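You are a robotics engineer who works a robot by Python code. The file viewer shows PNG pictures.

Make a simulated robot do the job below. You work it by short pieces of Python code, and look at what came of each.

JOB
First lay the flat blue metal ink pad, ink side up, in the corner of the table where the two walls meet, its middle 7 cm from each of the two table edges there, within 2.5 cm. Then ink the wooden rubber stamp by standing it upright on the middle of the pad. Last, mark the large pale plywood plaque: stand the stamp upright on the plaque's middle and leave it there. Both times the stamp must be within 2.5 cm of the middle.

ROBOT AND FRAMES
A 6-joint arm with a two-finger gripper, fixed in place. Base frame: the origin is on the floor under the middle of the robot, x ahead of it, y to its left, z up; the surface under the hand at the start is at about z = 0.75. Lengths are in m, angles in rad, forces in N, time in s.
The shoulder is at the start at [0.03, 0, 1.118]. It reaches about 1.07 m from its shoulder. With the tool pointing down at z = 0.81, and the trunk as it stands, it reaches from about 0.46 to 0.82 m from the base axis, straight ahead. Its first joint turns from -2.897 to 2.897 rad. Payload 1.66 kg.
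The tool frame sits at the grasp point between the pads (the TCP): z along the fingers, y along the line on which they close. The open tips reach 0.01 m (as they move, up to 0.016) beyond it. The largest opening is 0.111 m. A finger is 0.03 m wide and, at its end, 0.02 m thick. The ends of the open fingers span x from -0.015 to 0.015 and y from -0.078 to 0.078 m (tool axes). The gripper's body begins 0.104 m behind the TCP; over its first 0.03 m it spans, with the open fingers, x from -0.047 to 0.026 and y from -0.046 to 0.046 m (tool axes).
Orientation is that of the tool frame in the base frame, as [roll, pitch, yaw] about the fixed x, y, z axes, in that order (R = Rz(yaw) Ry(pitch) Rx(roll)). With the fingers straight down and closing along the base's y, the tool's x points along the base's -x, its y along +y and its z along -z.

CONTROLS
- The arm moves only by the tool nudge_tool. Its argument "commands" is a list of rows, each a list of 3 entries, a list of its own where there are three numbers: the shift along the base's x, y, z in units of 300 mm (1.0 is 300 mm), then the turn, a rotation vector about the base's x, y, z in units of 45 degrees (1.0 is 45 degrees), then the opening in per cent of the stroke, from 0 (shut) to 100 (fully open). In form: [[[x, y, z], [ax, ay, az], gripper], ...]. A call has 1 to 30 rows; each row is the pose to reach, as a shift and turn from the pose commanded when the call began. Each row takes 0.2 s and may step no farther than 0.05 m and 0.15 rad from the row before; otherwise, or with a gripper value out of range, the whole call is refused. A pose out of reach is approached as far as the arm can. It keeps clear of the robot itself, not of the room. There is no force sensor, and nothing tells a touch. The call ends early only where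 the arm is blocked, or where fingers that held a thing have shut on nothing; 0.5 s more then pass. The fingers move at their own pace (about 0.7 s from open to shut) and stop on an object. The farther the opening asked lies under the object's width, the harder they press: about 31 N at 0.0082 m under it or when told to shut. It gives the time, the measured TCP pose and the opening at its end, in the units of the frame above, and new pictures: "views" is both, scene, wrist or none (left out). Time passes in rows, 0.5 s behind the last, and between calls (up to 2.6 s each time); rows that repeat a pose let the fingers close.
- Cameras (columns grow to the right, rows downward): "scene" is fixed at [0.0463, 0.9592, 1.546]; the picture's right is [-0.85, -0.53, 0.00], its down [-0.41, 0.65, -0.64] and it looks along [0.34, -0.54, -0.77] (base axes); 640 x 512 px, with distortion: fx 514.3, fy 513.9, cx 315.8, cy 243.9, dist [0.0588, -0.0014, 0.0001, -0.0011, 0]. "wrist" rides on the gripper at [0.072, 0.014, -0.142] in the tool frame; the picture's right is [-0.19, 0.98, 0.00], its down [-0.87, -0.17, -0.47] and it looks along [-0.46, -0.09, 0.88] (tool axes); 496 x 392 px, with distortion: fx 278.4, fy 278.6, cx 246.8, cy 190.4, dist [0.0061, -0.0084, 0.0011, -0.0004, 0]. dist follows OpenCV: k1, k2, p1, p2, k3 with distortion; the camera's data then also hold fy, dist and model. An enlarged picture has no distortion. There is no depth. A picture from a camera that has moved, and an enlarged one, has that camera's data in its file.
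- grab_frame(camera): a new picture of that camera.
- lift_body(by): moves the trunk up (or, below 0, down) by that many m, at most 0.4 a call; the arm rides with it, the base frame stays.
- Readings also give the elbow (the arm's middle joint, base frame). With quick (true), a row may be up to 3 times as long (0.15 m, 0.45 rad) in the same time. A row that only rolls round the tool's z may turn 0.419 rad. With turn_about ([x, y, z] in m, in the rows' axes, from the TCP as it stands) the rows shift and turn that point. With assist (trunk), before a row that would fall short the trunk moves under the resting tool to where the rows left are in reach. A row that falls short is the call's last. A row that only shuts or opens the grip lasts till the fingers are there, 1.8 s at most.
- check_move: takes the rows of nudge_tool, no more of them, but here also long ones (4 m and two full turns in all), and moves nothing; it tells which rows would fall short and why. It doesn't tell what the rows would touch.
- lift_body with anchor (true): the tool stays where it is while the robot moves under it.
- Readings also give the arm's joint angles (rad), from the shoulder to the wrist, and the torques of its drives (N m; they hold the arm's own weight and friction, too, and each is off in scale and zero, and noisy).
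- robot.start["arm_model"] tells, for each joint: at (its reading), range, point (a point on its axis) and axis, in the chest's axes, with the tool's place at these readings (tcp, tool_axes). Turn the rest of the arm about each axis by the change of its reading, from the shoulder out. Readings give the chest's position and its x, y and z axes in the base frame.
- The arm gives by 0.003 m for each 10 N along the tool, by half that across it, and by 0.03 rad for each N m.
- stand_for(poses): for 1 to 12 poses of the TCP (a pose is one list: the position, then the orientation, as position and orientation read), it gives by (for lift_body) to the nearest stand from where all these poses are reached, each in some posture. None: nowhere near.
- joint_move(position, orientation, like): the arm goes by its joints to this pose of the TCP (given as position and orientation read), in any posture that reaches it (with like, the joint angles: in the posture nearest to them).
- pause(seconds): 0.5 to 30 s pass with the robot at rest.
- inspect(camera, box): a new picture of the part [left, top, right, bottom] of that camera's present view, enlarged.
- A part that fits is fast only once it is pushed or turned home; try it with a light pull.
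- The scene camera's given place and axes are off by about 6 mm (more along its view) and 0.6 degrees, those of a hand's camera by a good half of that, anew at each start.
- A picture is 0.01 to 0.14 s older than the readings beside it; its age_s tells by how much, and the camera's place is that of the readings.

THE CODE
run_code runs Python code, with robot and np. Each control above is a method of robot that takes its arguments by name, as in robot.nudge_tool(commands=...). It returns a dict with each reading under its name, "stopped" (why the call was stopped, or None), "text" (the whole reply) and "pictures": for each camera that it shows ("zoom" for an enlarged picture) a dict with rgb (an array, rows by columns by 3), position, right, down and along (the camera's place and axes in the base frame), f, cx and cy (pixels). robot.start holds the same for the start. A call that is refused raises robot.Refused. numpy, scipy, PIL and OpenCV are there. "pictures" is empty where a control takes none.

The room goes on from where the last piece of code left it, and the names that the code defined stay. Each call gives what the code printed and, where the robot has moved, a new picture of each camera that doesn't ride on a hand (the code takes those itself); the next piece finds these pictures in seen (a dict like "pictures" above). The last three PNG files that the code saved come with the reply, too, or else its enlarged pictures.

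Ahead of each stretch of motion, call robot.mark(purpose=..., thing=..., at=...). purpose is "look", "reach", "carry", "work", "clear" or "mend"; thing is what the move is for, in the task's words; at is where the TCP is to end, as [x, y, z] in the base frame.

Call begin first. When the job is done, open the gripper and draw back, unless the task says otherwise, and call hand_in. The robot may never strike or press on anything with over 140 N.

Request:
begin()

```text
The code runs in /workdir/runs/start0.
t: 0.0
position: [0.3949, 0.2539, 1.0929]
orientation: [3.142, 0.0, 3.14]
width: 0.1108
joint angles: [-0.607, 0.086, 0.0, 2.014, 0.0, 1.571, 0.606]
joint torques: [0.64, -13.91, -0.87, -11.7, -0.19, 0.21, -0.3]
elbow: [0.0552, 0.0187, 1.4917]
trunk travel left (down, up): [-0.115, 0.475]
chest position: [0.0004, 0.0, 1.1171]
chest axes: [[1.0, 0.0004, 0.0], [-0.0004, 1.0, 0.0], [0.0, 0.0, 1.0]]
at 0 s; pictures: scene
```

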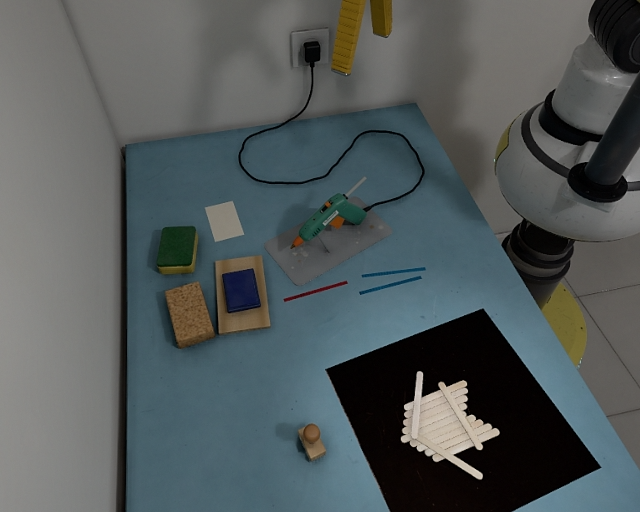

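```python
import numpy as np, cv2
from PIL import Image
print({k:v for k,v in robot.start.items() if k not in('pictures',)})
s=robot.grab_frame(camera='scene')
P=s['pictures']['scene']
print({k:v for k,v in P.items() if k!='rgb'})
Image.fromarray(P['rgb']).resize((1280,1024),Image.LANCZOS).save('s0.png')
z1=robot.inspect(camera='scene',box=[190,240,300,350])['pictures']['zoom']
Image.fromarray(z1['rgb']).save('z1.png')
print({k:v for k,v in z1.items() if k!='rgb'},z1['rgb'].shape)
z2=robot.inspect(camera='scene',box=[265,400,355,480])['pictures']['zoom']
Image.fromarray(z2['rgb']).save('z2.png')
```

```text
{'stopped': None, 'text': 't: 0.0\nposition: [0.3949, 0.2539, 1.0929]\norientation: [3.142, 0.0, 3.14]\nwidth: 0.1108\njoint angles: [-0.607, 0.086, 0.0, 2.014, 0.0, 1.571, 0.606]\njoint torques: [0.64, -13.91, -0.87, -11.7, -0.19, 0.21, -0.3]\nelbow: [0.0552, 0.0187, 1.4917]\ntrunk travel left (down, up): [-0.115, 0.475]\nchest position: [0.0004, 0.0, 1.1171]\nchest axes: [[1.0, 0.0004, 0.0], [-0.0004, 1.0, 0.0], [0.0, 0.0, 1.0]]', 't': 0.0, 'position': [0.3949, 0.2539, 1.0929], 'orientation': [3.142, 0.0, 3.14], 'width': 0.1108, 'joint angles': [-0.607, 0.086, 0.0, 2.014, 0.0, 1.571, 0.606], 'joint torques': [0.64, -13.91, -0.87, -11.7, -0.19, 0.21, -0.3], 'elbow': [0.0552, 0.0187, 1.4917], 'trunk travel left (down, up)': [-0.115, 0.475], 'chest position': [0.0004, 0.0, 1.1171], 'chest axes': [[1.0, 0.0004, 0.0], [-0.0004, 1.0, 0.0], [0.0, 0.0, 1.0]], 'arm_model': {'at': [-0.6065, 0.08517, 0.0, 2.01341, 0.0, 1.5708, 0.60615], 'range': [[-2.86234, 2.86234], [-0.90757, 1.46608], [0.0, 0.0], [0.48869, 2.9147], [-2.86234, 2.86234], [-2.00713, 2.00713], [-3.00197, 3.00197]], 'point': [[0.03, 0.0, -0.1675], [0.03, 0.0, 0.0], [0.0379, 0.0054, 0.1119], [0.0562, 0.0181, 0.373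], [0.3127, 0.1962, 0.225], [0.3949, 0.2532, 0.225], [0.3949, 0.2532, 0.16]], 'axis': [[0.0, 0.0, -1.0], [0.0, 0.0, 0.0], [0.0, 0.0, 0.0], [0.0, 0.0, 0.0], [0.8216, 0.57, 0.0], [-0.57, 0.8216, -0.0001], [0.0001, -0.0001, -1.0]], 'slides': [False, False, False, False, False, False, False], 'tcp': [0.3949, 0.2532, -0.0249], 'tool_axes': [[-1.0, -0.0004, -0.0001], [-0.0004, 1.0, -0.0001], [0.0001, -0.0001, -1.0]]}}
{'position': array([0.0463, 0.9592, 1.546 ]), 'right': array([-0.8485, -0.5292,  0.    ]), 'down': array([-0.4076,  0.6535, -0.6377]), 'along': array([ 0.3375, -0.5411, -0.7702]), 'f': 514.3, 'cx': 315.8, 'cy': 243.9, 'fy': 513.9, 'dist': array([ 0.0588, -0.0014,  0.0001, -0.0011,  0.    ]), 'model': 'radial', 'age_s': 0.047}
{'position': array([0.0463, 0.9592, 1.546 ]), 'right': array([-0.8485, -0.5292,  0.    ]), 'down': array([-0.4076,  0.6535, -0.6377]), 'along': array([ 0.3375, -0.5411, -0.7702]), 'f': 2398.2, 'cx': 648.8, 'cy': 18.1, 'age_s': 0.047} (512, 640, 3)
at 0 s; pictures: s0.png, z1.png, z2.png
```

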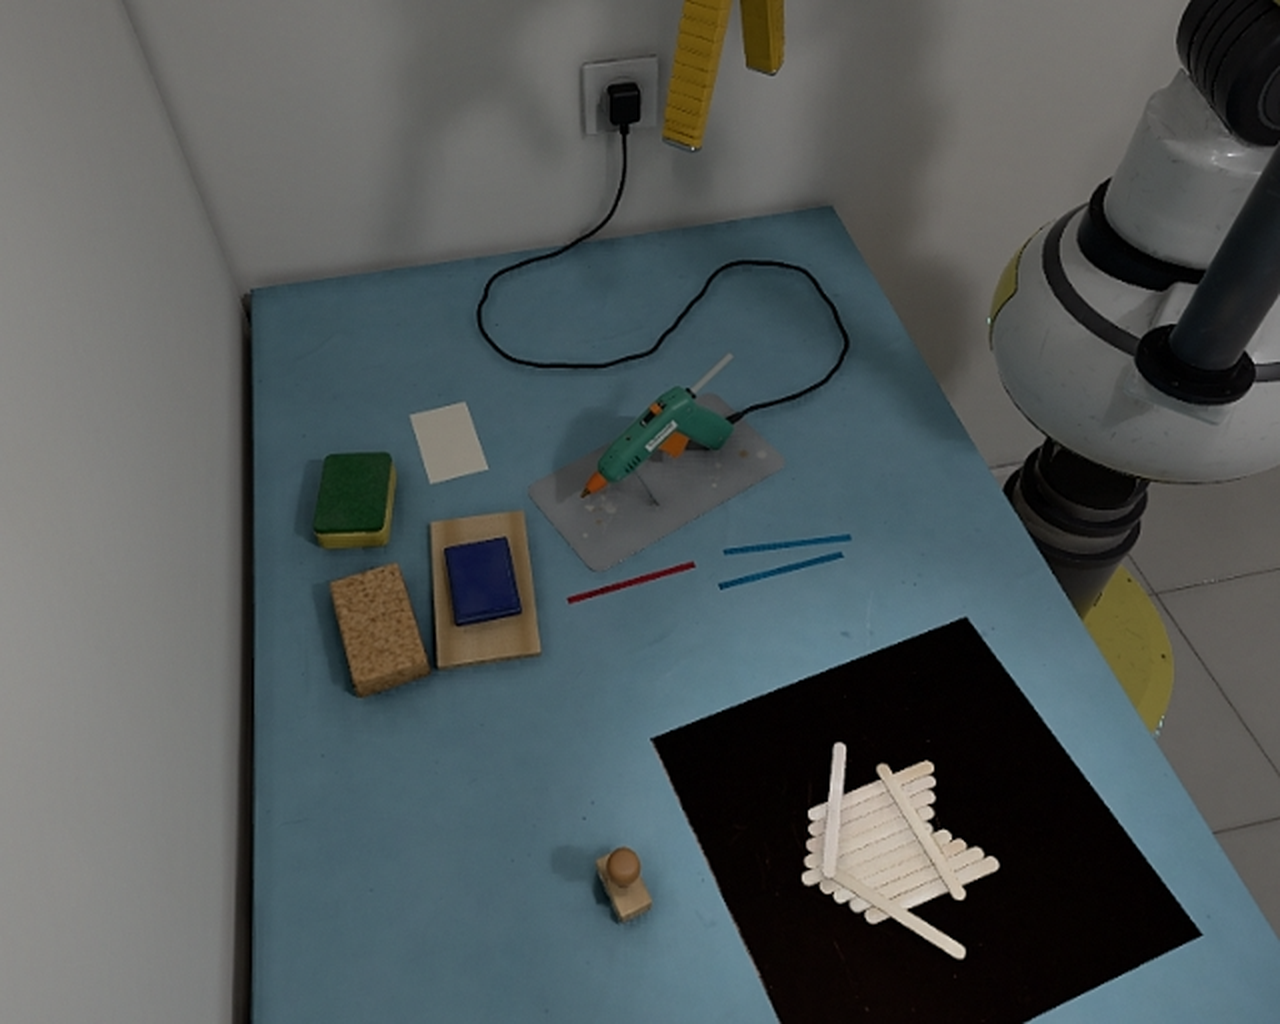

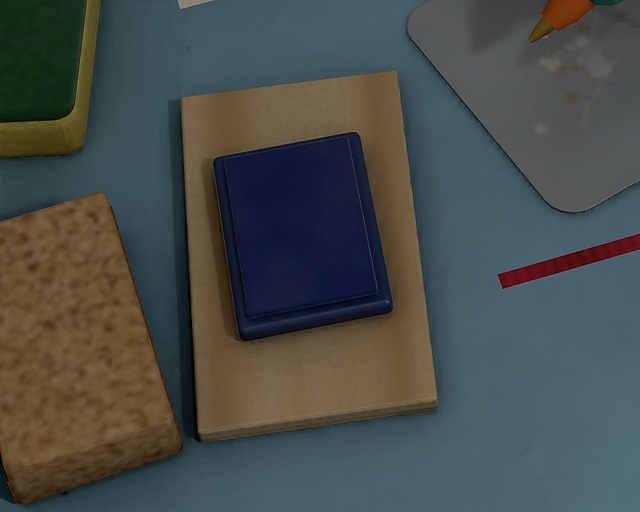

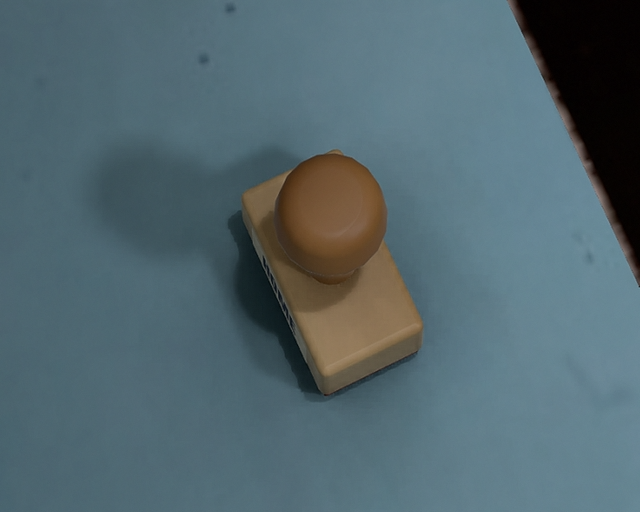

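```python
def ray(P,u,v):
    f=P['f'];fy=P.get('fy',f)
    if 'dist' in P and P['dist'] is not None:
        K=np.array([[f,0,P['cx']],[0,fy,P['cy']],[0,0,1]])
        x,y=cv2.undistortPoints(np.array([[[u,v]]],float),K,np.array(P['dist'],float))[0,0]
    else:
        x,y=(u-P['cx'])/f,(v-P['cy'])/fy
    d=x*np.array(P['right'])+y*np.array(P['down'])+np.array(P['along'])
    return np.array(P['position']),d/np.linalg.norm(d)
def hit(P,u,v,z):
    o,d=ray(P,u,v); return o+d*(z-o[2])/d[2]
def proj(P,p):
    p=np.array(p,float)-P['position']
    c=np.array([p@P['right'],p@P['down'],p@P['along']])
    f=P['f'];fy=P.get('fy',f)
    K=np.array([[f,0,P['cx']],[0,fy,P['cy']],[0,0,1]])
    d=np.array(P['dist'],float) if 'dist' in P else np.zeros(5)
    return cv2.projectPoints(c[None],np.zeros(3),np.zeros(3),K,d)[0][0,0]
def tri(obs):
    A=np.zeros((3,3));b=np.zeros(3);rs=[]
    for P,u,v in obs:
        o,d=ray(P,u,v);M=np.eye(3)-np.outer(d,d);A+=M;b+=M@o;rs.append((o,M))
    p=np.linalg.solve(A,b)
    return p,[np.linalg.norm(M@(p-o)) for o,M in rs]
np.set_printoptions(precision=4,suppress=True)
S0=P
for n,(u,v) in dict(corner=(125.5,144.5),c2=(416,103),edge=(126,510),e3=(639,470)).items(): print(n,hit(P,u,v,.75))
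print('plaque');
for u,v in [(181,98),(397,71),(438,402),(199,434)]: print(hit(z1,u,v,.758))
print('pad')
for u,v in [(224,158),(348,137),(378,292),(247,317)]: print(hit(z1,u,v,.775))
print('stamp')
for u,v in [(242,193),(337,149),(423,324),(323,372)]: print(hit(z2,u,v,.772))
w=robot.grab_frame(camera='wrist')['pictures']['wrist']; W0=w
print({k:v for k,v in w.items() if k!='rgb'})
Image.fromarray(w['rgb']).resize((992,784),Image.LANCZOS).save('w0.png')
z3=robot.inspect(camera='scene',box=[100,110,260,238])['pictures']['zoom']
Image.fromarray(z3['rgb']).save('z3.png')
```

```text
corner [0.9379 0.3789 0.75  ]
c2 [ 0.4256 -0.1376  0.75  ]
edge [0.3645 0.9447 0.75  ]
e3 [-0.2242  0.5123  0.75  ]
plaque
[0.5336 0.5449 0.758 ]
[0.4659 0.4858 0.758 ]
[0.3596 0.6069 0.758 ]
[0.4274 0.6653 0.758 ]
pad
[0.4894 0.5684 0.775 ]
[0.4537 0.5339 0.775 ]
[0.4    0.5872 0.775 ]
[0.4354 0.6226 0.775 ]
stamp
[0.2168 0.7359 0.772 ]
[0.2037 0.7157 0.772 ]
[0.1662 0.739  0.772 ]
[0.1797 0.7597 0.772 ]
{'position': array([0.323 , 0.2678, 1.2335]), 'right': array([ 0.1888,  0.9821, -0.0014]), 'down': array([ 0.8658, -0.1658,  0.4721]), 'along': array([ 0.4634, -0.0904, -0.8815]), 'f': 278.4, 'cx': 246.8, 'cy': 190.4, 'fy': 278.6, 'dist': array([ 0.0061, -0.0084,  0.0011, -0.0004,  0.    ]), 'model': 'radial', 'age_s': 0.039}
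at 0 s; pictures: w0.png, z3.png
```

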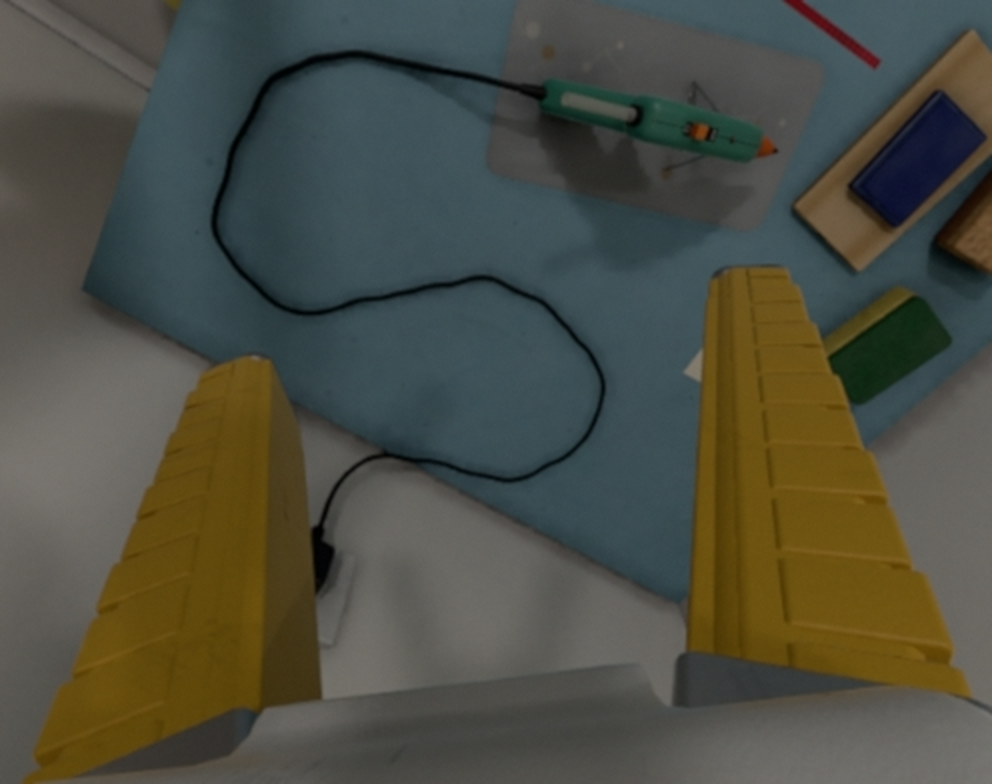

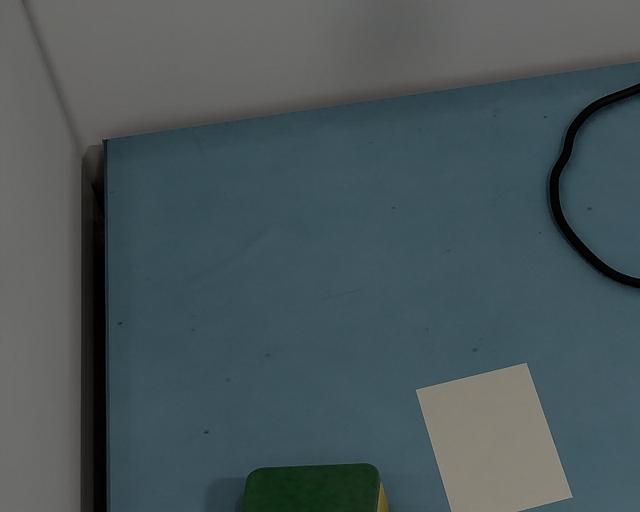

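```python
wz1=robot.inspect(camera='wrist',box=[376,10,496,140])['pictures']['zoom']
def sv(P,n,k=1.0,g=1.0):
    im=np.clip(255*(P['rgb']/255.)**(1/g),0,255).astype(np.uint8)
    im=Image.fromarray(im)
    if k!=1: im=im.resize((int(im.width*k),int(im.height*k)),Image.LANCZOS)
    im.save(n)
sv(wz1,'wz1.png',2,1.5);print(wz1['rgb'].shape)
z4=robot.inspect(camera='scene',box=[205,248,280,340])['pictures']['zoom']
sv(z4,'z4.png',2,1.5)
wz2=robot.inspect(camera='wrist',box=[280,230,400,330])['pictures']['zoom']
sv(wz2,'wz2.png',2,1.5)
```

```text
(388, 496, 3)
at 0 s; pictures: wz1.png, z4.png, wz2.png
```

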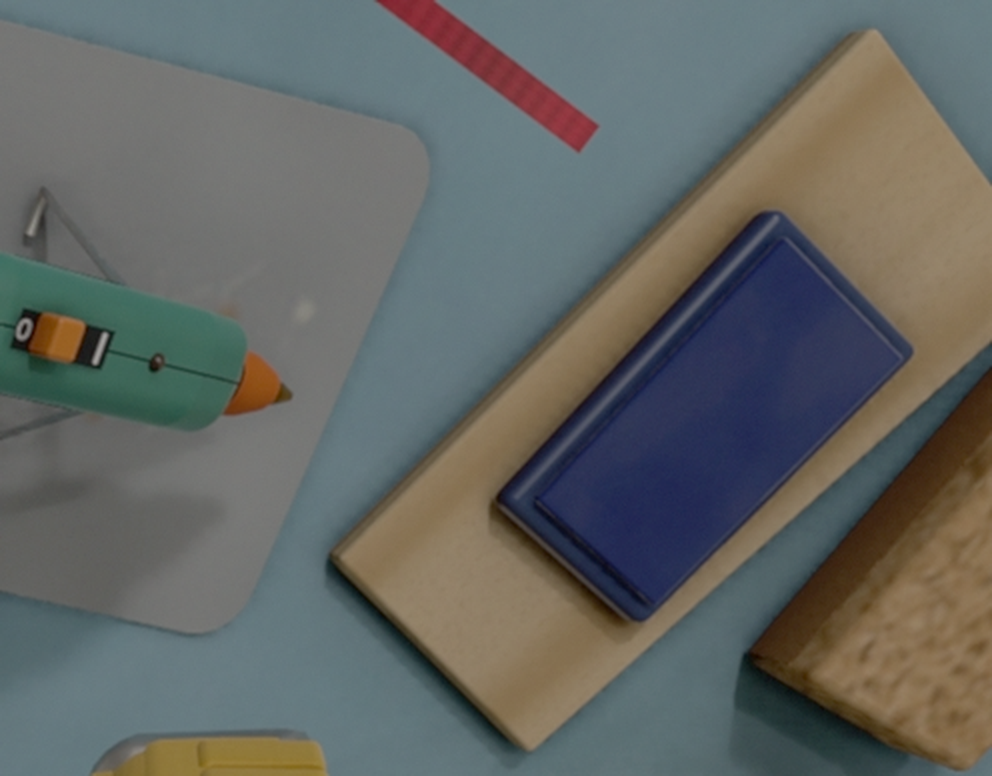

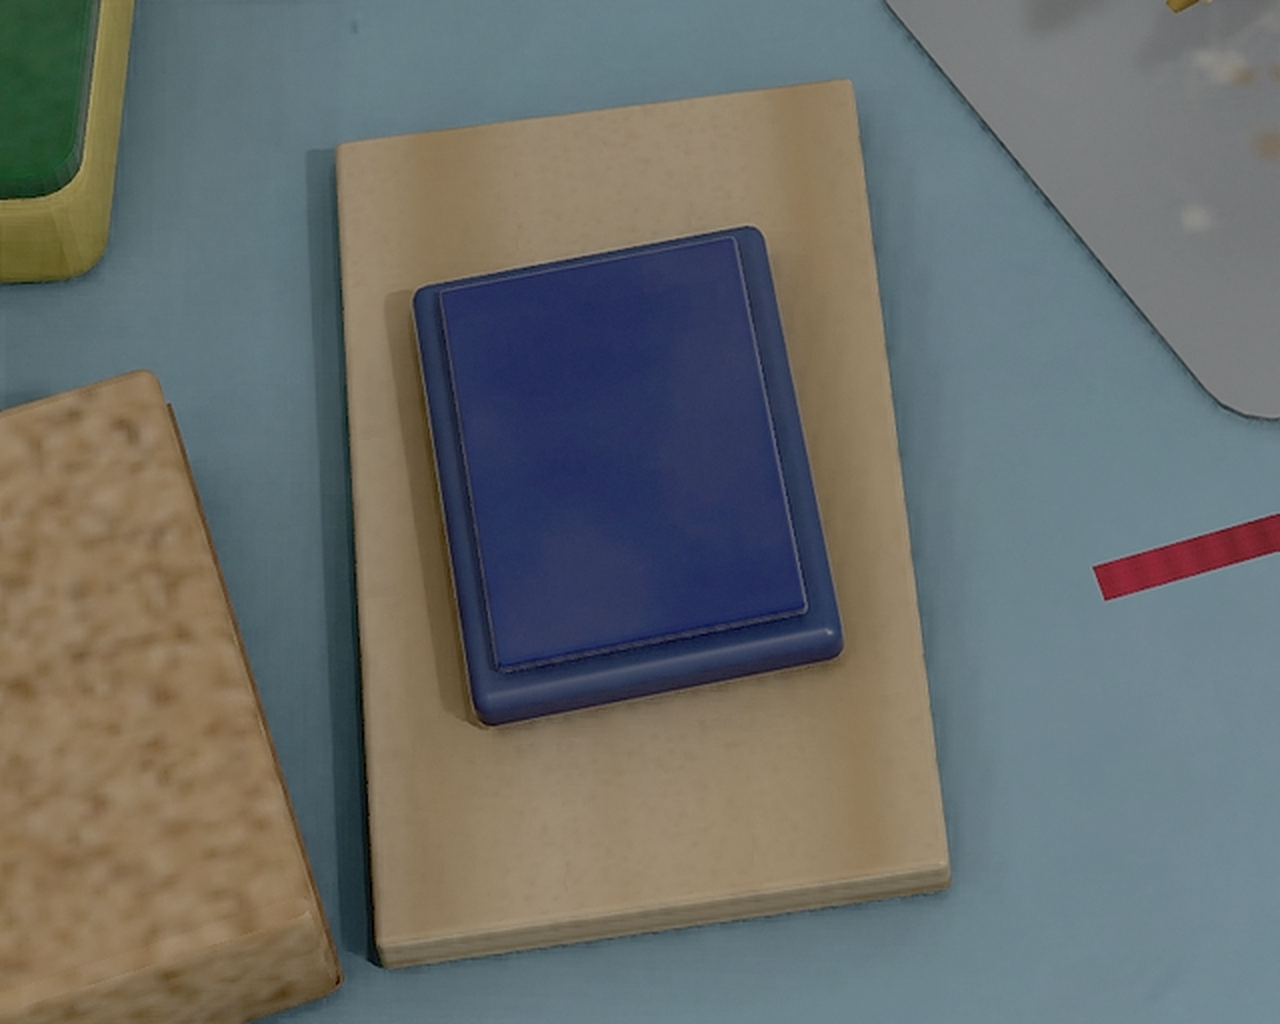

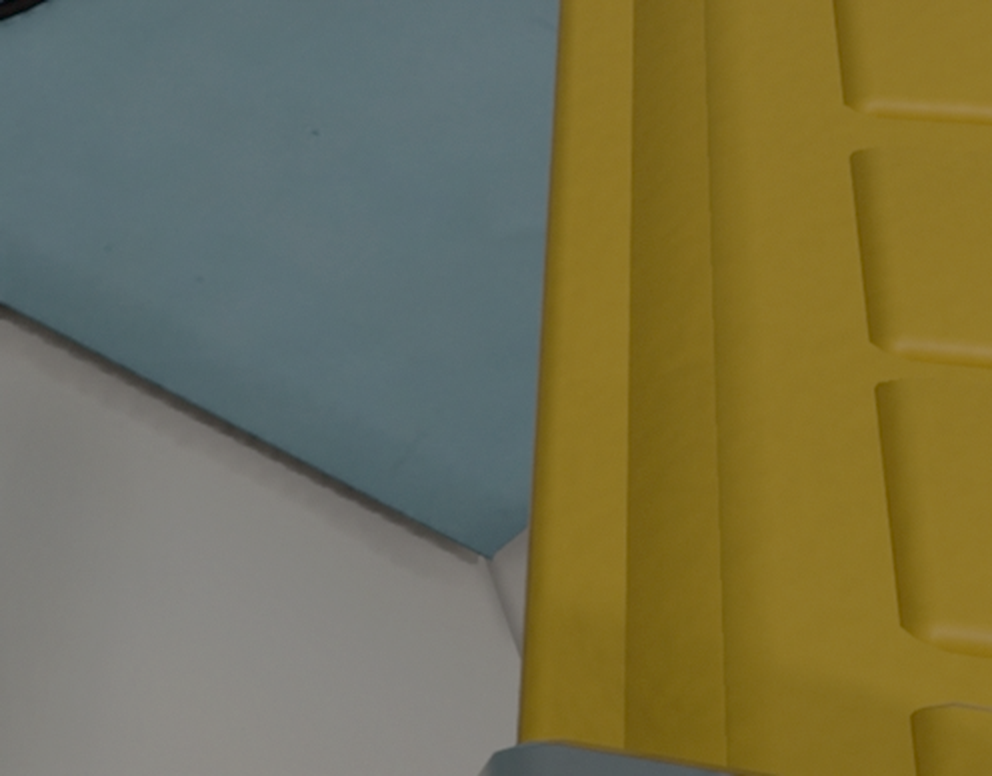

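```python
def h(P,u,v): return (P,(u+.5)/2-.5,(v+.5)/2-.5)
pairs={'ink_a':[h(z4,441,291),h(wz1,651,603)],'ink_b':[h(z4,735,237),h(wz1,539,497)],'ink_c':[h(z4,806,607),h(wz1,785,237)],'ink_d':[h(z4,498,666),h(wz1,903,356)],
'pl_a':[h(z4,337,145),h(wz1,529,751)],'pl_b':[h(z4,852,80),h(wz1,335,558)],'pl_c':[h(z4,950,866),h(wz1,875,29)],
'red1':[h(z4,1093,567),h(wz1,580,153)],'red2':[h(z4,1105,601),h(wz1,599,127)],
'corner':[(z3,103,140),h(wz2,489,558)],'c2':[h(S0,833,206),h(W0,82,289)],'paper':[(z3,527,363),h(W0,684,371)]}
T={}
for k,o in pairs.items():
    T[k],r=tri(o);print(k,T[k],np.round(r,4), hit(*o[0],.75),hit(*o[1],.75))
from scipy.spatial.transform import Rotation as Rot
R0=np.diag([-1.,1,-1])
def Rt(yaw,tilt):  # heading yaw (deg), lean outward by tilt (deg)
    return Rot.from_euler('z',yaw,degrees=True).as_matrix()@Rot.from_euler('y',-tilt,degrees=True).as_matrix()@R0
def pose(p,R): return list(map(float,p))+list(map(float,Rot.from_matrix(R).as_euler('xyz')))
print(Rt(0,20))
for yaw in (0,25,45):
  for t in (0,10,15,20,25,30):
    r=robot.stand_for(poses=[pose([.84,.379,.765],Rt(yaw,t))])
    print(yaw,t,r['text'][:200].replace('\n',' | '))
```

```text
ink_a [0.4838 0.5704 0.7784] [0.0028 0.0028] [0.5033 0.5559 0.75  ] [0.4907 0.5879 0.75  ]
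ink_b [0.4487 0.5362 0.7798] [0.0026 0.0026] [0.4673 0.5198 0.75  ] [0.4541 0.5527 0.75  ]
ink_c [0.3961 0.5888 0.7792] [0.0023 0.0023] [0.412  0.5749 0.75  ] [0.3985 0.6083 0.75  ]
ink_d [0.4305 0.6235 0.7791] [0.0025 0.0025] [0.4479 0.6108 0.75  ] [0.4347 0.645  0.75  ]
pl_a [0.5254 0.5495 0.7665] [0.0025 0.0025] [0.5386 0.5405 0.75  ] [0.5297 0.5583 0.75  ]
pl_b [0.4586 0.4907 0.7664] [0.0028 0.0028] [0.4704 0.4809 0.75  ] [0.4604 0.4974 0.75  ]
pl_c [0.3548 0.6099 0.7672] [0.0019 0.0019] [0.3636 0.6025 0.75  ] [0.3541 0.6217 0.75  ]
red1 [0.3697 0.5482 0.7599] [0.0024 0.0024] [0.3763 0.5434 0.75  ] [0.3683 0.5531 0.75  ]
red2 [0.3646 0.5524 0.7594] [0.0023 0.0023] [0.3708 0.5479 0.75  ] [0.3632 0.5571 0.75  ]
corner [0.929  0.3845 0.7549] [0.0028 0.0028] [0.9386 0.3791 0.75  ] [0.9306 0.3854 0.75  ]
c2 [ 0.4119 -0.1087  0.7735] [0.0031 0.0031] [ 0.4255 -0.1389  0.75  ] [ 0.4138 -0.1299  0.75  ]
paper [0.5992 0.4004 0.7598] [0.0036 0.0036] [0.6105 0.3925 0.75  ] [0.6007 0.4022 0.75  ]
[[-0.9397  0.      0.342 ]
 [ 0.      1.      0.    ]
 [-0.342   0.     -0.9397]]
0 0 by: None
0 10 by: None
0 15 by: None
0 20 by: None
0 25 by: None
0 30 by: None
25 0 by: None
25 10 by: None
25 15 by: None
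25 20 by: None
25 25 by: None
25 30 by: -0.1
45 0 by: None
45 10 by: None
45 15 by: None
45 20 by: None
45 25 by: None
45 30 by: None
at 0 s; pictures: scene
```

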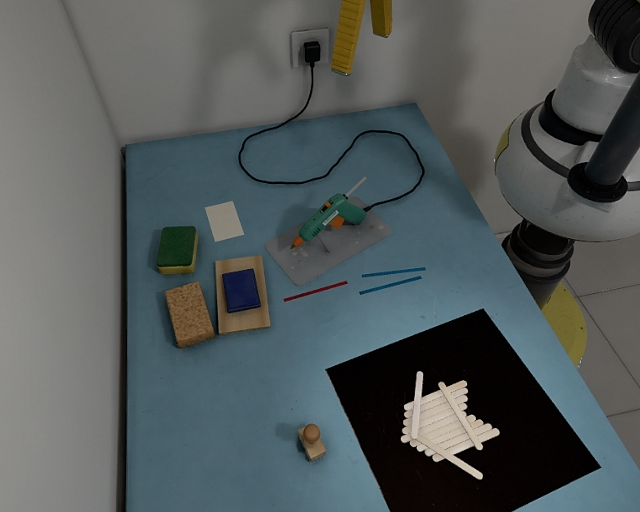

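```python
zf=robot.inspect(camera='scene',box=[305,0,415,88])['pictures']['zoom']
sv(zf,'zf.png',2,1.3)
wf1=robot.inspect(camera='wrist',box=[80,155,180,235])['pictures']['zoom']
sv(wf1,'wf1.png',2,1.5)
wf2=robot.inspect(camera='wrist',box=[330,110,430,190])['pictures']['zoom']
sv(wf2,'wf2.png',2,1.5)
p0=np.array(robot.start['position']);Rs=Rot.from_euler('xyz',robot.start['orientation']).as_matrix()
for sx in(-1,1):
  for y in(-.078,-.0555,.0555,.078):
    q=p0+Rs@np.array([sx*.015,y,.01])
    print(sx,y,proj(zf,q)*2,proj(wf1,q)*2,proj(wf2,q)*2)
```

```text
-1 -0.078 [833.2661 398.1082] [529.0494 631.0974] [-1891.531   1066.5782]
-1 -0.0555 [762.175  464.3069] [849.6644 578.5335] [-1571.2722  1014.0726]
-1 0.0555 [381.0222 819.2294] [2542.7296  300.9601] [119.9115 736.8077]
-1 0.078 [296.957  897.5094] [2910.3719  240.6861] [487.1453 676.6007]
1 -0.078 [1012.9559  453.1827] [347.2256 235.8257] [-2073.1527   671.7457]
1 -0.0555 [943.5252 520.9043] [692.5982 174.0367] [-1728.1639   610.0254]
1 0.0555 [570.9069 884.3499] [2527.134  -154.1714] [104.3333 282.182 ]
1 0.078 [488.6405 964.5912] [2927.898  -225.8702] [504.6519 210.5629]
at 0 s; pictures: zf.png, wf1.png, wf2.png
```

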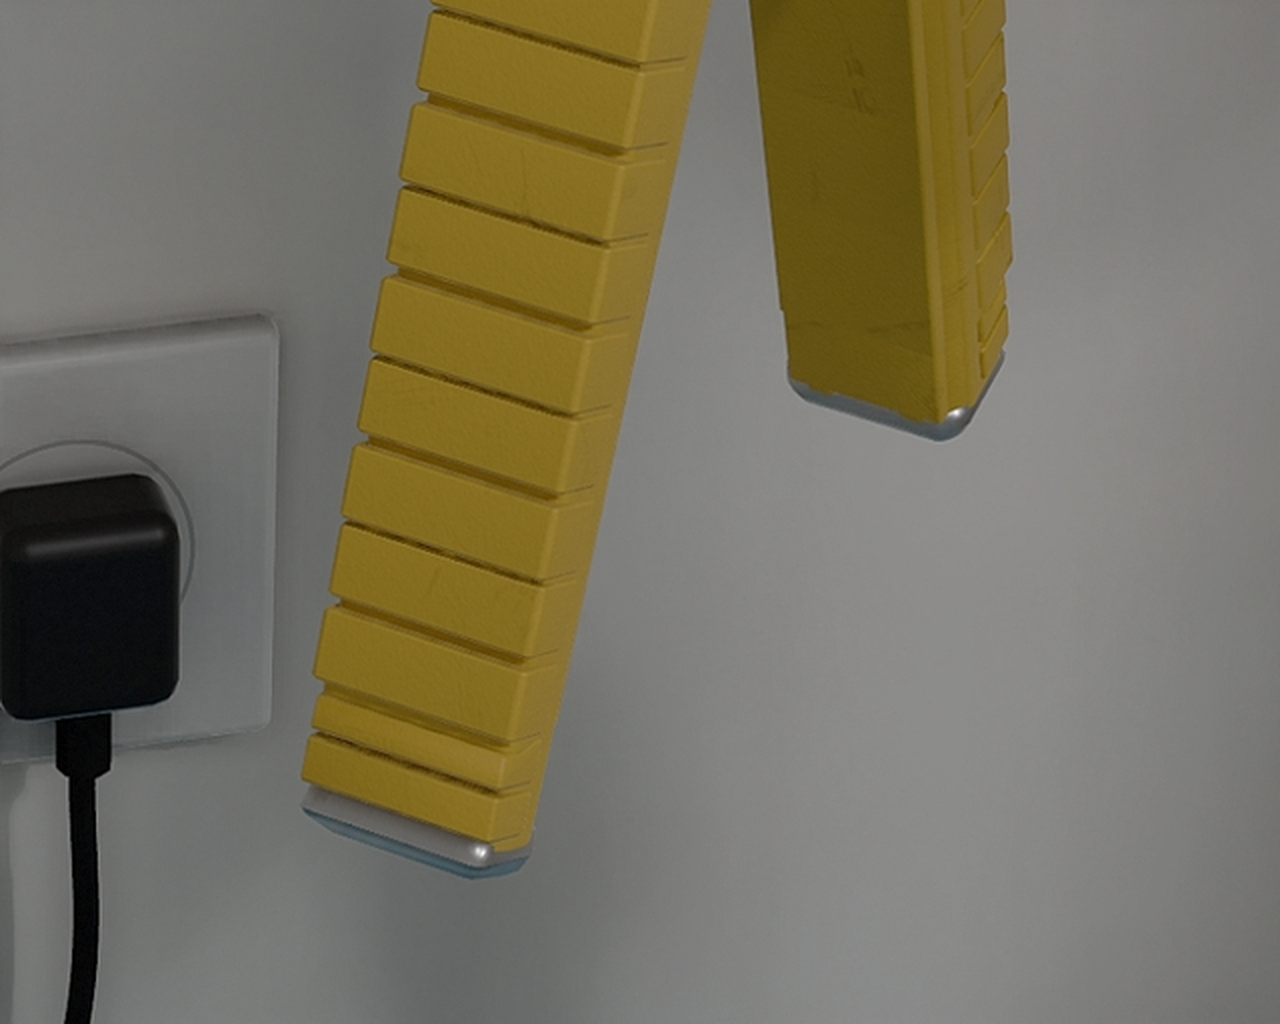

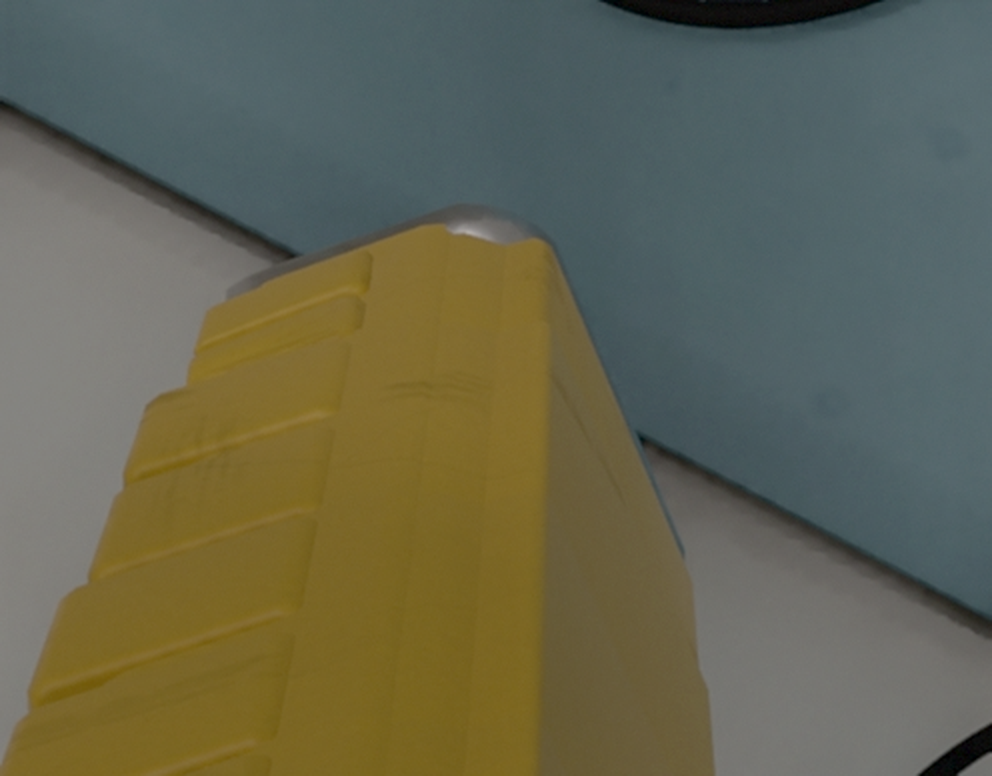

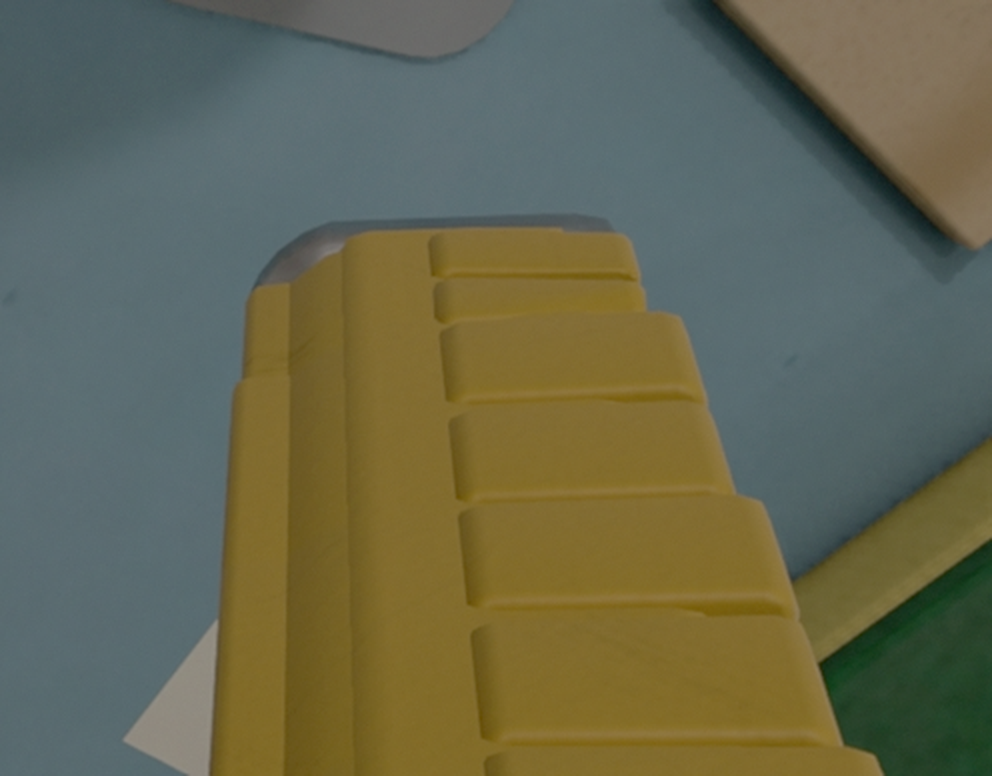

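```python
cur={'p':p0.copy(),'R':Rs.copy(),'g':100.}
def row(p,R,g,base=None):
    b=base or cur
    return [list(map(float,(np.array(p)-b['p'])/.3)),list(map(float,Rot.from_matrix(R@b['R'].T).as_rotvec()/(np.pi/4))),float(g)]
for t in (20,23,25,28,30,33):
  for z in (.775,.82,.87):
    r=robot.check_move(commands=[row([.7,.4,.9],Rt(25,t),100),row([.837,.386,z],Rt(25,t),100)])
    print(t,z,r['text'][:400].replace('\n',' | '))
# finger outline in tool frame
def toolhit(P,u,v,p,R,x=.015):
    o,d=ray(P,u,v);o=R.T@(o-p);d=R.T@d;return o+d*(x-o[0])/d[0]
for u,v in [(714,276),(688,652),(790,268),(950,650),(270,360),(262,705),(198,378),(62,690)]:
    print(u,v,toolhit(*h(W0,u,v),p0,Rs))
```

```text
20 0.775 would fall short: row 2 (row 2: joint 2 at its end (1 is at the shoulder); short by 0.025 m and 0.0 rad; the last pose is in reach with the trunk moved by -0.1 m; with assist the robot looks for a place from which the rows are in reach)
20 0.82 would fall short: row 2 (row 2: joint 2 at its end (1 is at the shoulder); short by 0.007 m and 0.0 rad; the last pose is in reach with the trunk moved by -0.05 m; with assist the robot looks for a place from which the rows are in reach)
20 0.87 every row is in reach
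23 0.775 would fall short: row 2 (row 2: joint 2 at its end (1 is at the shoulder); short by 0.015 m and 0.0 rad; the last pose is in reach with the trunk moved by -0.05 m; with assist the robot looks for a place from which the rows are in reach)
23 0.82 every row is in reach
23 0.87 every row is in reach
25 0.775 would fall short: row 2 (row 2: joint 2 at its end (1 is at the shoulder); short by 0.008 m and 0.0 rad; the last pose is in reach with the trunk moved by -0.05 m; with assist the robot looks for a place from which the rows are in reach)
25 0.82 every row is in reach
25 0.87 every row is in reach
28 0.775 every row is in reach
28 0.82 every row is in reach
28 0.87 every row is in reach
30 0.775 every row is in reach
30 0.82 every row is in reach
30 0.87 every row is in reach
33 0.775 every row is in reach
33 0.82 every row is in reach
33 0.87 every row is in reach
714 276 [0.015  0.064  0.0073]
688 652 [ 0.015   0.0241 -0.1014]
790 268 [0.015  0.0824 0.0034]
950 650 [ 0.015   0.0488 -0.1046]
270 360 [ 0.015  -0.0629  0.0036]
262 705 [ 0.015  -0.0243 -0.1016]
198 378 [ 0.015  -0.083  -0.0004]
62 690 [ 0.015  -0.0535 -0.0963]
at 0 s; pictures: scene
```

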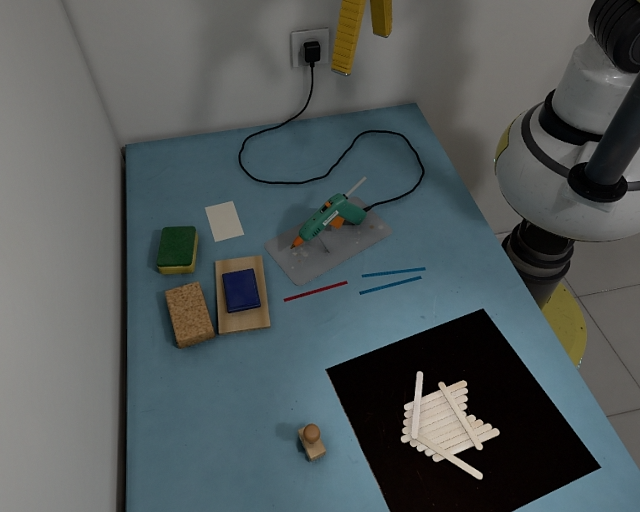

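```python
print('gun stick',tri([h(S0,730,356),h(W0,563,99)]),'switch',tri([h(S0,655,408),h(W0,704,131)]),'nozzle',tri([h(S0,582,497),h(W0,777,150)]))
from scipy.spatial.transform import Slerp
def path(wps,v=0.035,w=0.11,blend=0.04,base=None,nmin=3):
    """wps: list of (p,R,g). Rounded polyline with ease in/out -> list of (p,R,g)"""
    b=base or cur
    pts=[(b['p'],b['R'],b['g'])]+[(np.array(p,float),R,g) for p,R,g in wps]
    L=[0]
    for a,c in zip(pts,pts[1:]):
        L.append(L[-1]+max(np.linalg.norm(c[0]-a[0]),Rot.from_matrix(c[1]@a[1].T).magnitude()*v/w,1e-4))
    L=np.array(L)
    X=np.array([np.r_[p,Rot.from_matrix(R@b['R'].T).as_rotvec(),g] for p,R,g in pts])
    def lin(s): return np.array([np.interp(s,L,X[:,i]) for i in range(7)])
    def at(s):
        for i in range(1,len(L)-1):
            r=min(blend,(L[i]-L[i-1])/2,(L[i+1]-L[i])/2)
            if abs(s-L[i])<r:
                t=(s-L[i]+r)/(2*r)
                return (1-t)**2*lin(L[i]-r)+2*t*(1-t)*X[i]+t*t*lin(L[i]+r)
        return lin(s)
    n=nmin
    while True:
        k=np.arange(n);sp=np.minimum(1,np.minimum((k+.7)/3,(n-k-.4)/3.5))
        st=sp/sp.sum()*L[-1]
        if sp.sum()*v>=L[-1]: break
        n+=1
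    out=[]
    for s in np.cumsum(st):
        x=at(s);out.append((x[:3],Rot.from_rotvec(x[3:6]).as_matrix()@b['R'],float(np.clip(x[6],0,100))))
    return out
def run(seq,views='none',check=True):
    rows=[row(*s) for s in seq]
    assert len(rows)<=30,len(rows)
    if check:
        c=robot.check_move(commands=rows)['text']
        if 'every row is in reach' not in c: print(c);return None
    kw={} if views=='none' else {'views':views}
    r=robot.nudge_tool(commands=rows,**kw)
    cur.update(p=np.array(seq[-1][0]),R=seq[-1][1],g=seq[-1][2])
    Rm=Rot.from_euler('xyz',r['orientation']).as_matrix()
    print(len(rows),'rows; stopped',r['stopped'],'pos',r['position'],'err',np.array(r['position'])-cur['p'],'rot err',Rot.from_matrix(Rm@cur['R'].T).as_rotvec(),'width',r['width'],'\n q',r['joint angles'],'tau',r['joint torques'],'chest',r['chest position'])
    return r
padc=np.mean([T['ink_'+k] for k in 'abcd'],0)
d=(T['ink_d']+T['ink_c']-T['ink_a']-T['ink_b']);yawp=np.degrees(np.arctan2(d[1],d[0]))-90
print(padc,yawp)
Rg=Rt(yawp,25)
pre=np.array([padc[0]+.002,padc[1]+.003,.78])-Rg[:,2]*.07
robot.mark(purpose='reach',thing='blue metal ink pad',at=[float(padc[0]),float(padc[1]),.78])
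r=robot.lift_body(by=-.07);print(r['text'])
cur['p']=cur['p']+[0,0,-.07]
W1=robot.grab_frame(camera='wrist')['pictures']['wrist'];r1=r
W1a=robot.inspect(camera='wrist',box=[346,0,496,120])['pictures']['zoom']
W1b=robot.inspect(camera='wrist',box=[280,230,400,330])['pictures']['zoom']
r2=run(path([(pre,Rg,100)]),'wrist')
W2=robot.grab_frame(camera='wrist')['pictures']['wrist'];sv(W2,'w2.png',2,1.4);sv(W1,'w1.png',2,1.4)
```

```text
gun stick (array([0.3415, 0.3054, 0.8809]), [np.float64(0.0037312936675589913), np.float64(0.0037312936675588703)]) switch (array([0.3746, 0.3881, 0.8652]), [np.float64(0.0027985442595593463), np.float64(0.0027985442595592617)]) nozzle (array([0.4075, 0.4641, 0.7931]), [np.float64(0.003056142837159749), np.float64(0.0030561428371599694)])
[0.4398 0.5797 0.7791] 45.03622556602903
t: 1.4
position: [0.3944, 0.2522, 1.0236]
orientation: [3.142, 0.0, 3.14]
width: 0.1108
joint angles: [-0.607, 0.084, 0.0, 2.009, 0.0, 1.571, 0.606]
joint torques: [0.64, -13.71, -0.75, -11.76, -0.21, 0.2, -0.3]
elbow: [0.0529, 0.0184, 1.4189]
trunk travel left (down, up): [-0.045, 0.545]
chest position: [-0.0003, 0.0003, 1.0474]
chest axes: [[1.0, 0.0, -0.0001], [0.0, 1.0, 0.0], [0.0001, 0.0, 1.0]]
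14 rows; stopped None pos [0.4201, 0.5612, 0.8422] err [-0.0008 -0.0006 -0.0012] rot err [-0.0011 -0.0035  0.004 ] width 0.1108 
 q [-0.995, 0.728, 0.0, 2.412, -0.098, 1.143, 0.225] tau [0.17, -24.85, -0.78, -10.05, -0.37, -0.46, -0.26] chest [-0.0004, 0.0002, 1.0474]
at 5 s; pictures: scene, w2.png, w1.png
```

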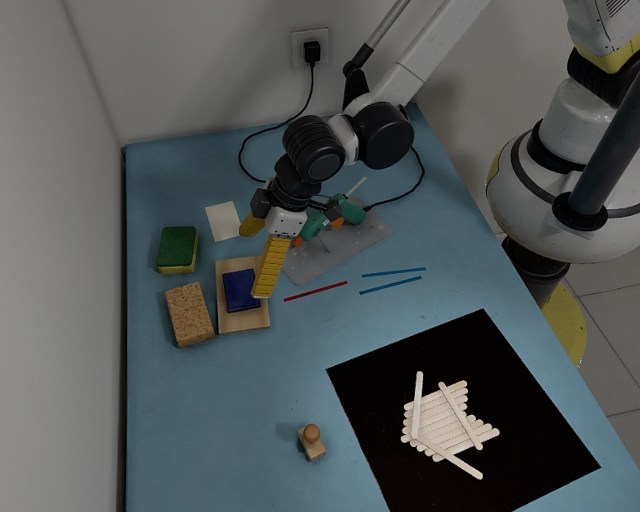

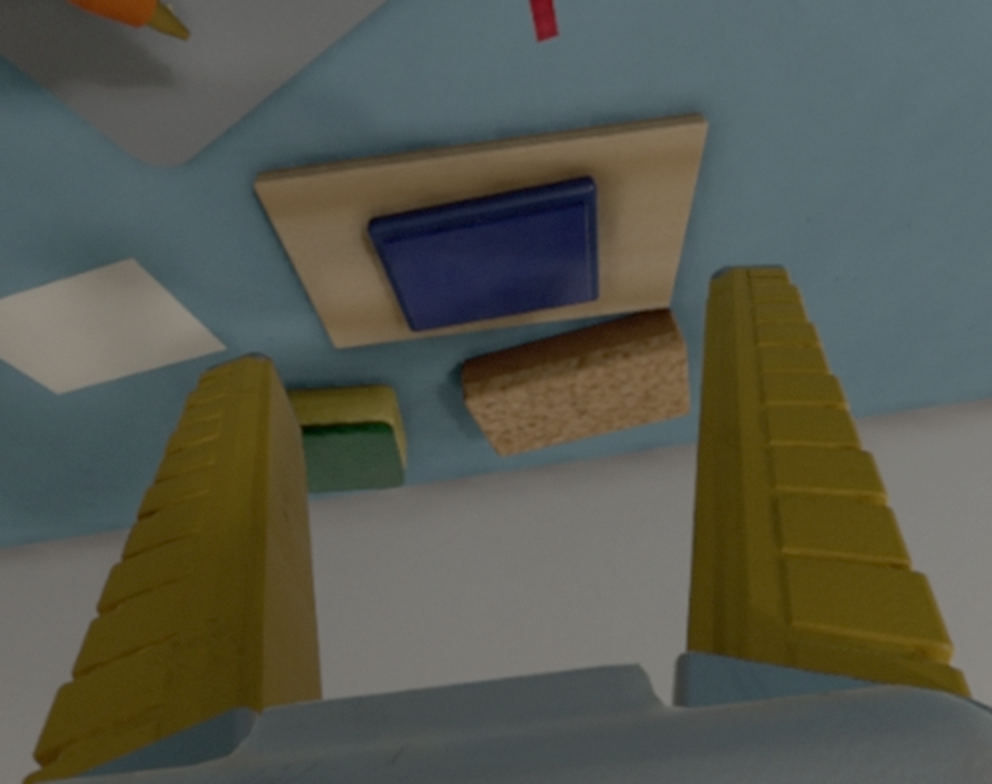

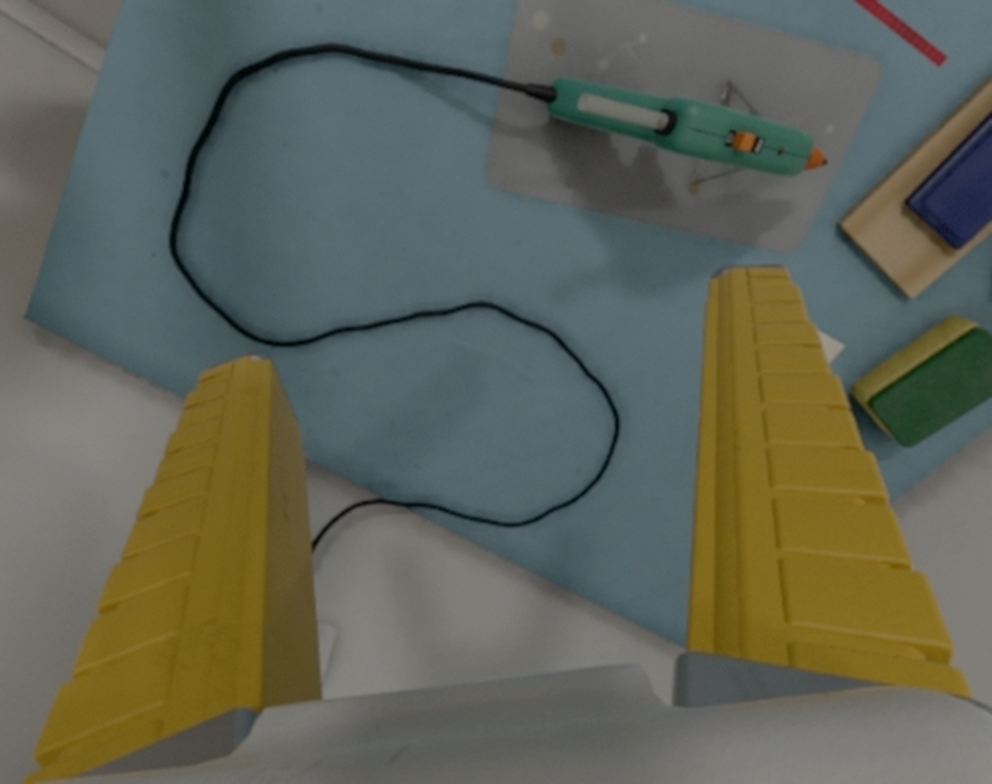

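```python
W2a=robot.inspect(camera='wrist',box=[120,0,365,193])['pictures']['zoom'];sv(W2a,'a.png',2,1.7)
W2b=robot.inspect(camera='wrist',box=[170,72,310,182])['pictures']['zoom'];sv(W2b,'b.png',2,1.9)
Sf2=robot.inspect(camera='scene',box=[195,195,335,307])['pictures']['zoom'];sv(Sf2,'c.png',2,1.5)
```

```text
at 5 s; pictures: a.png, b.png, c.png
```

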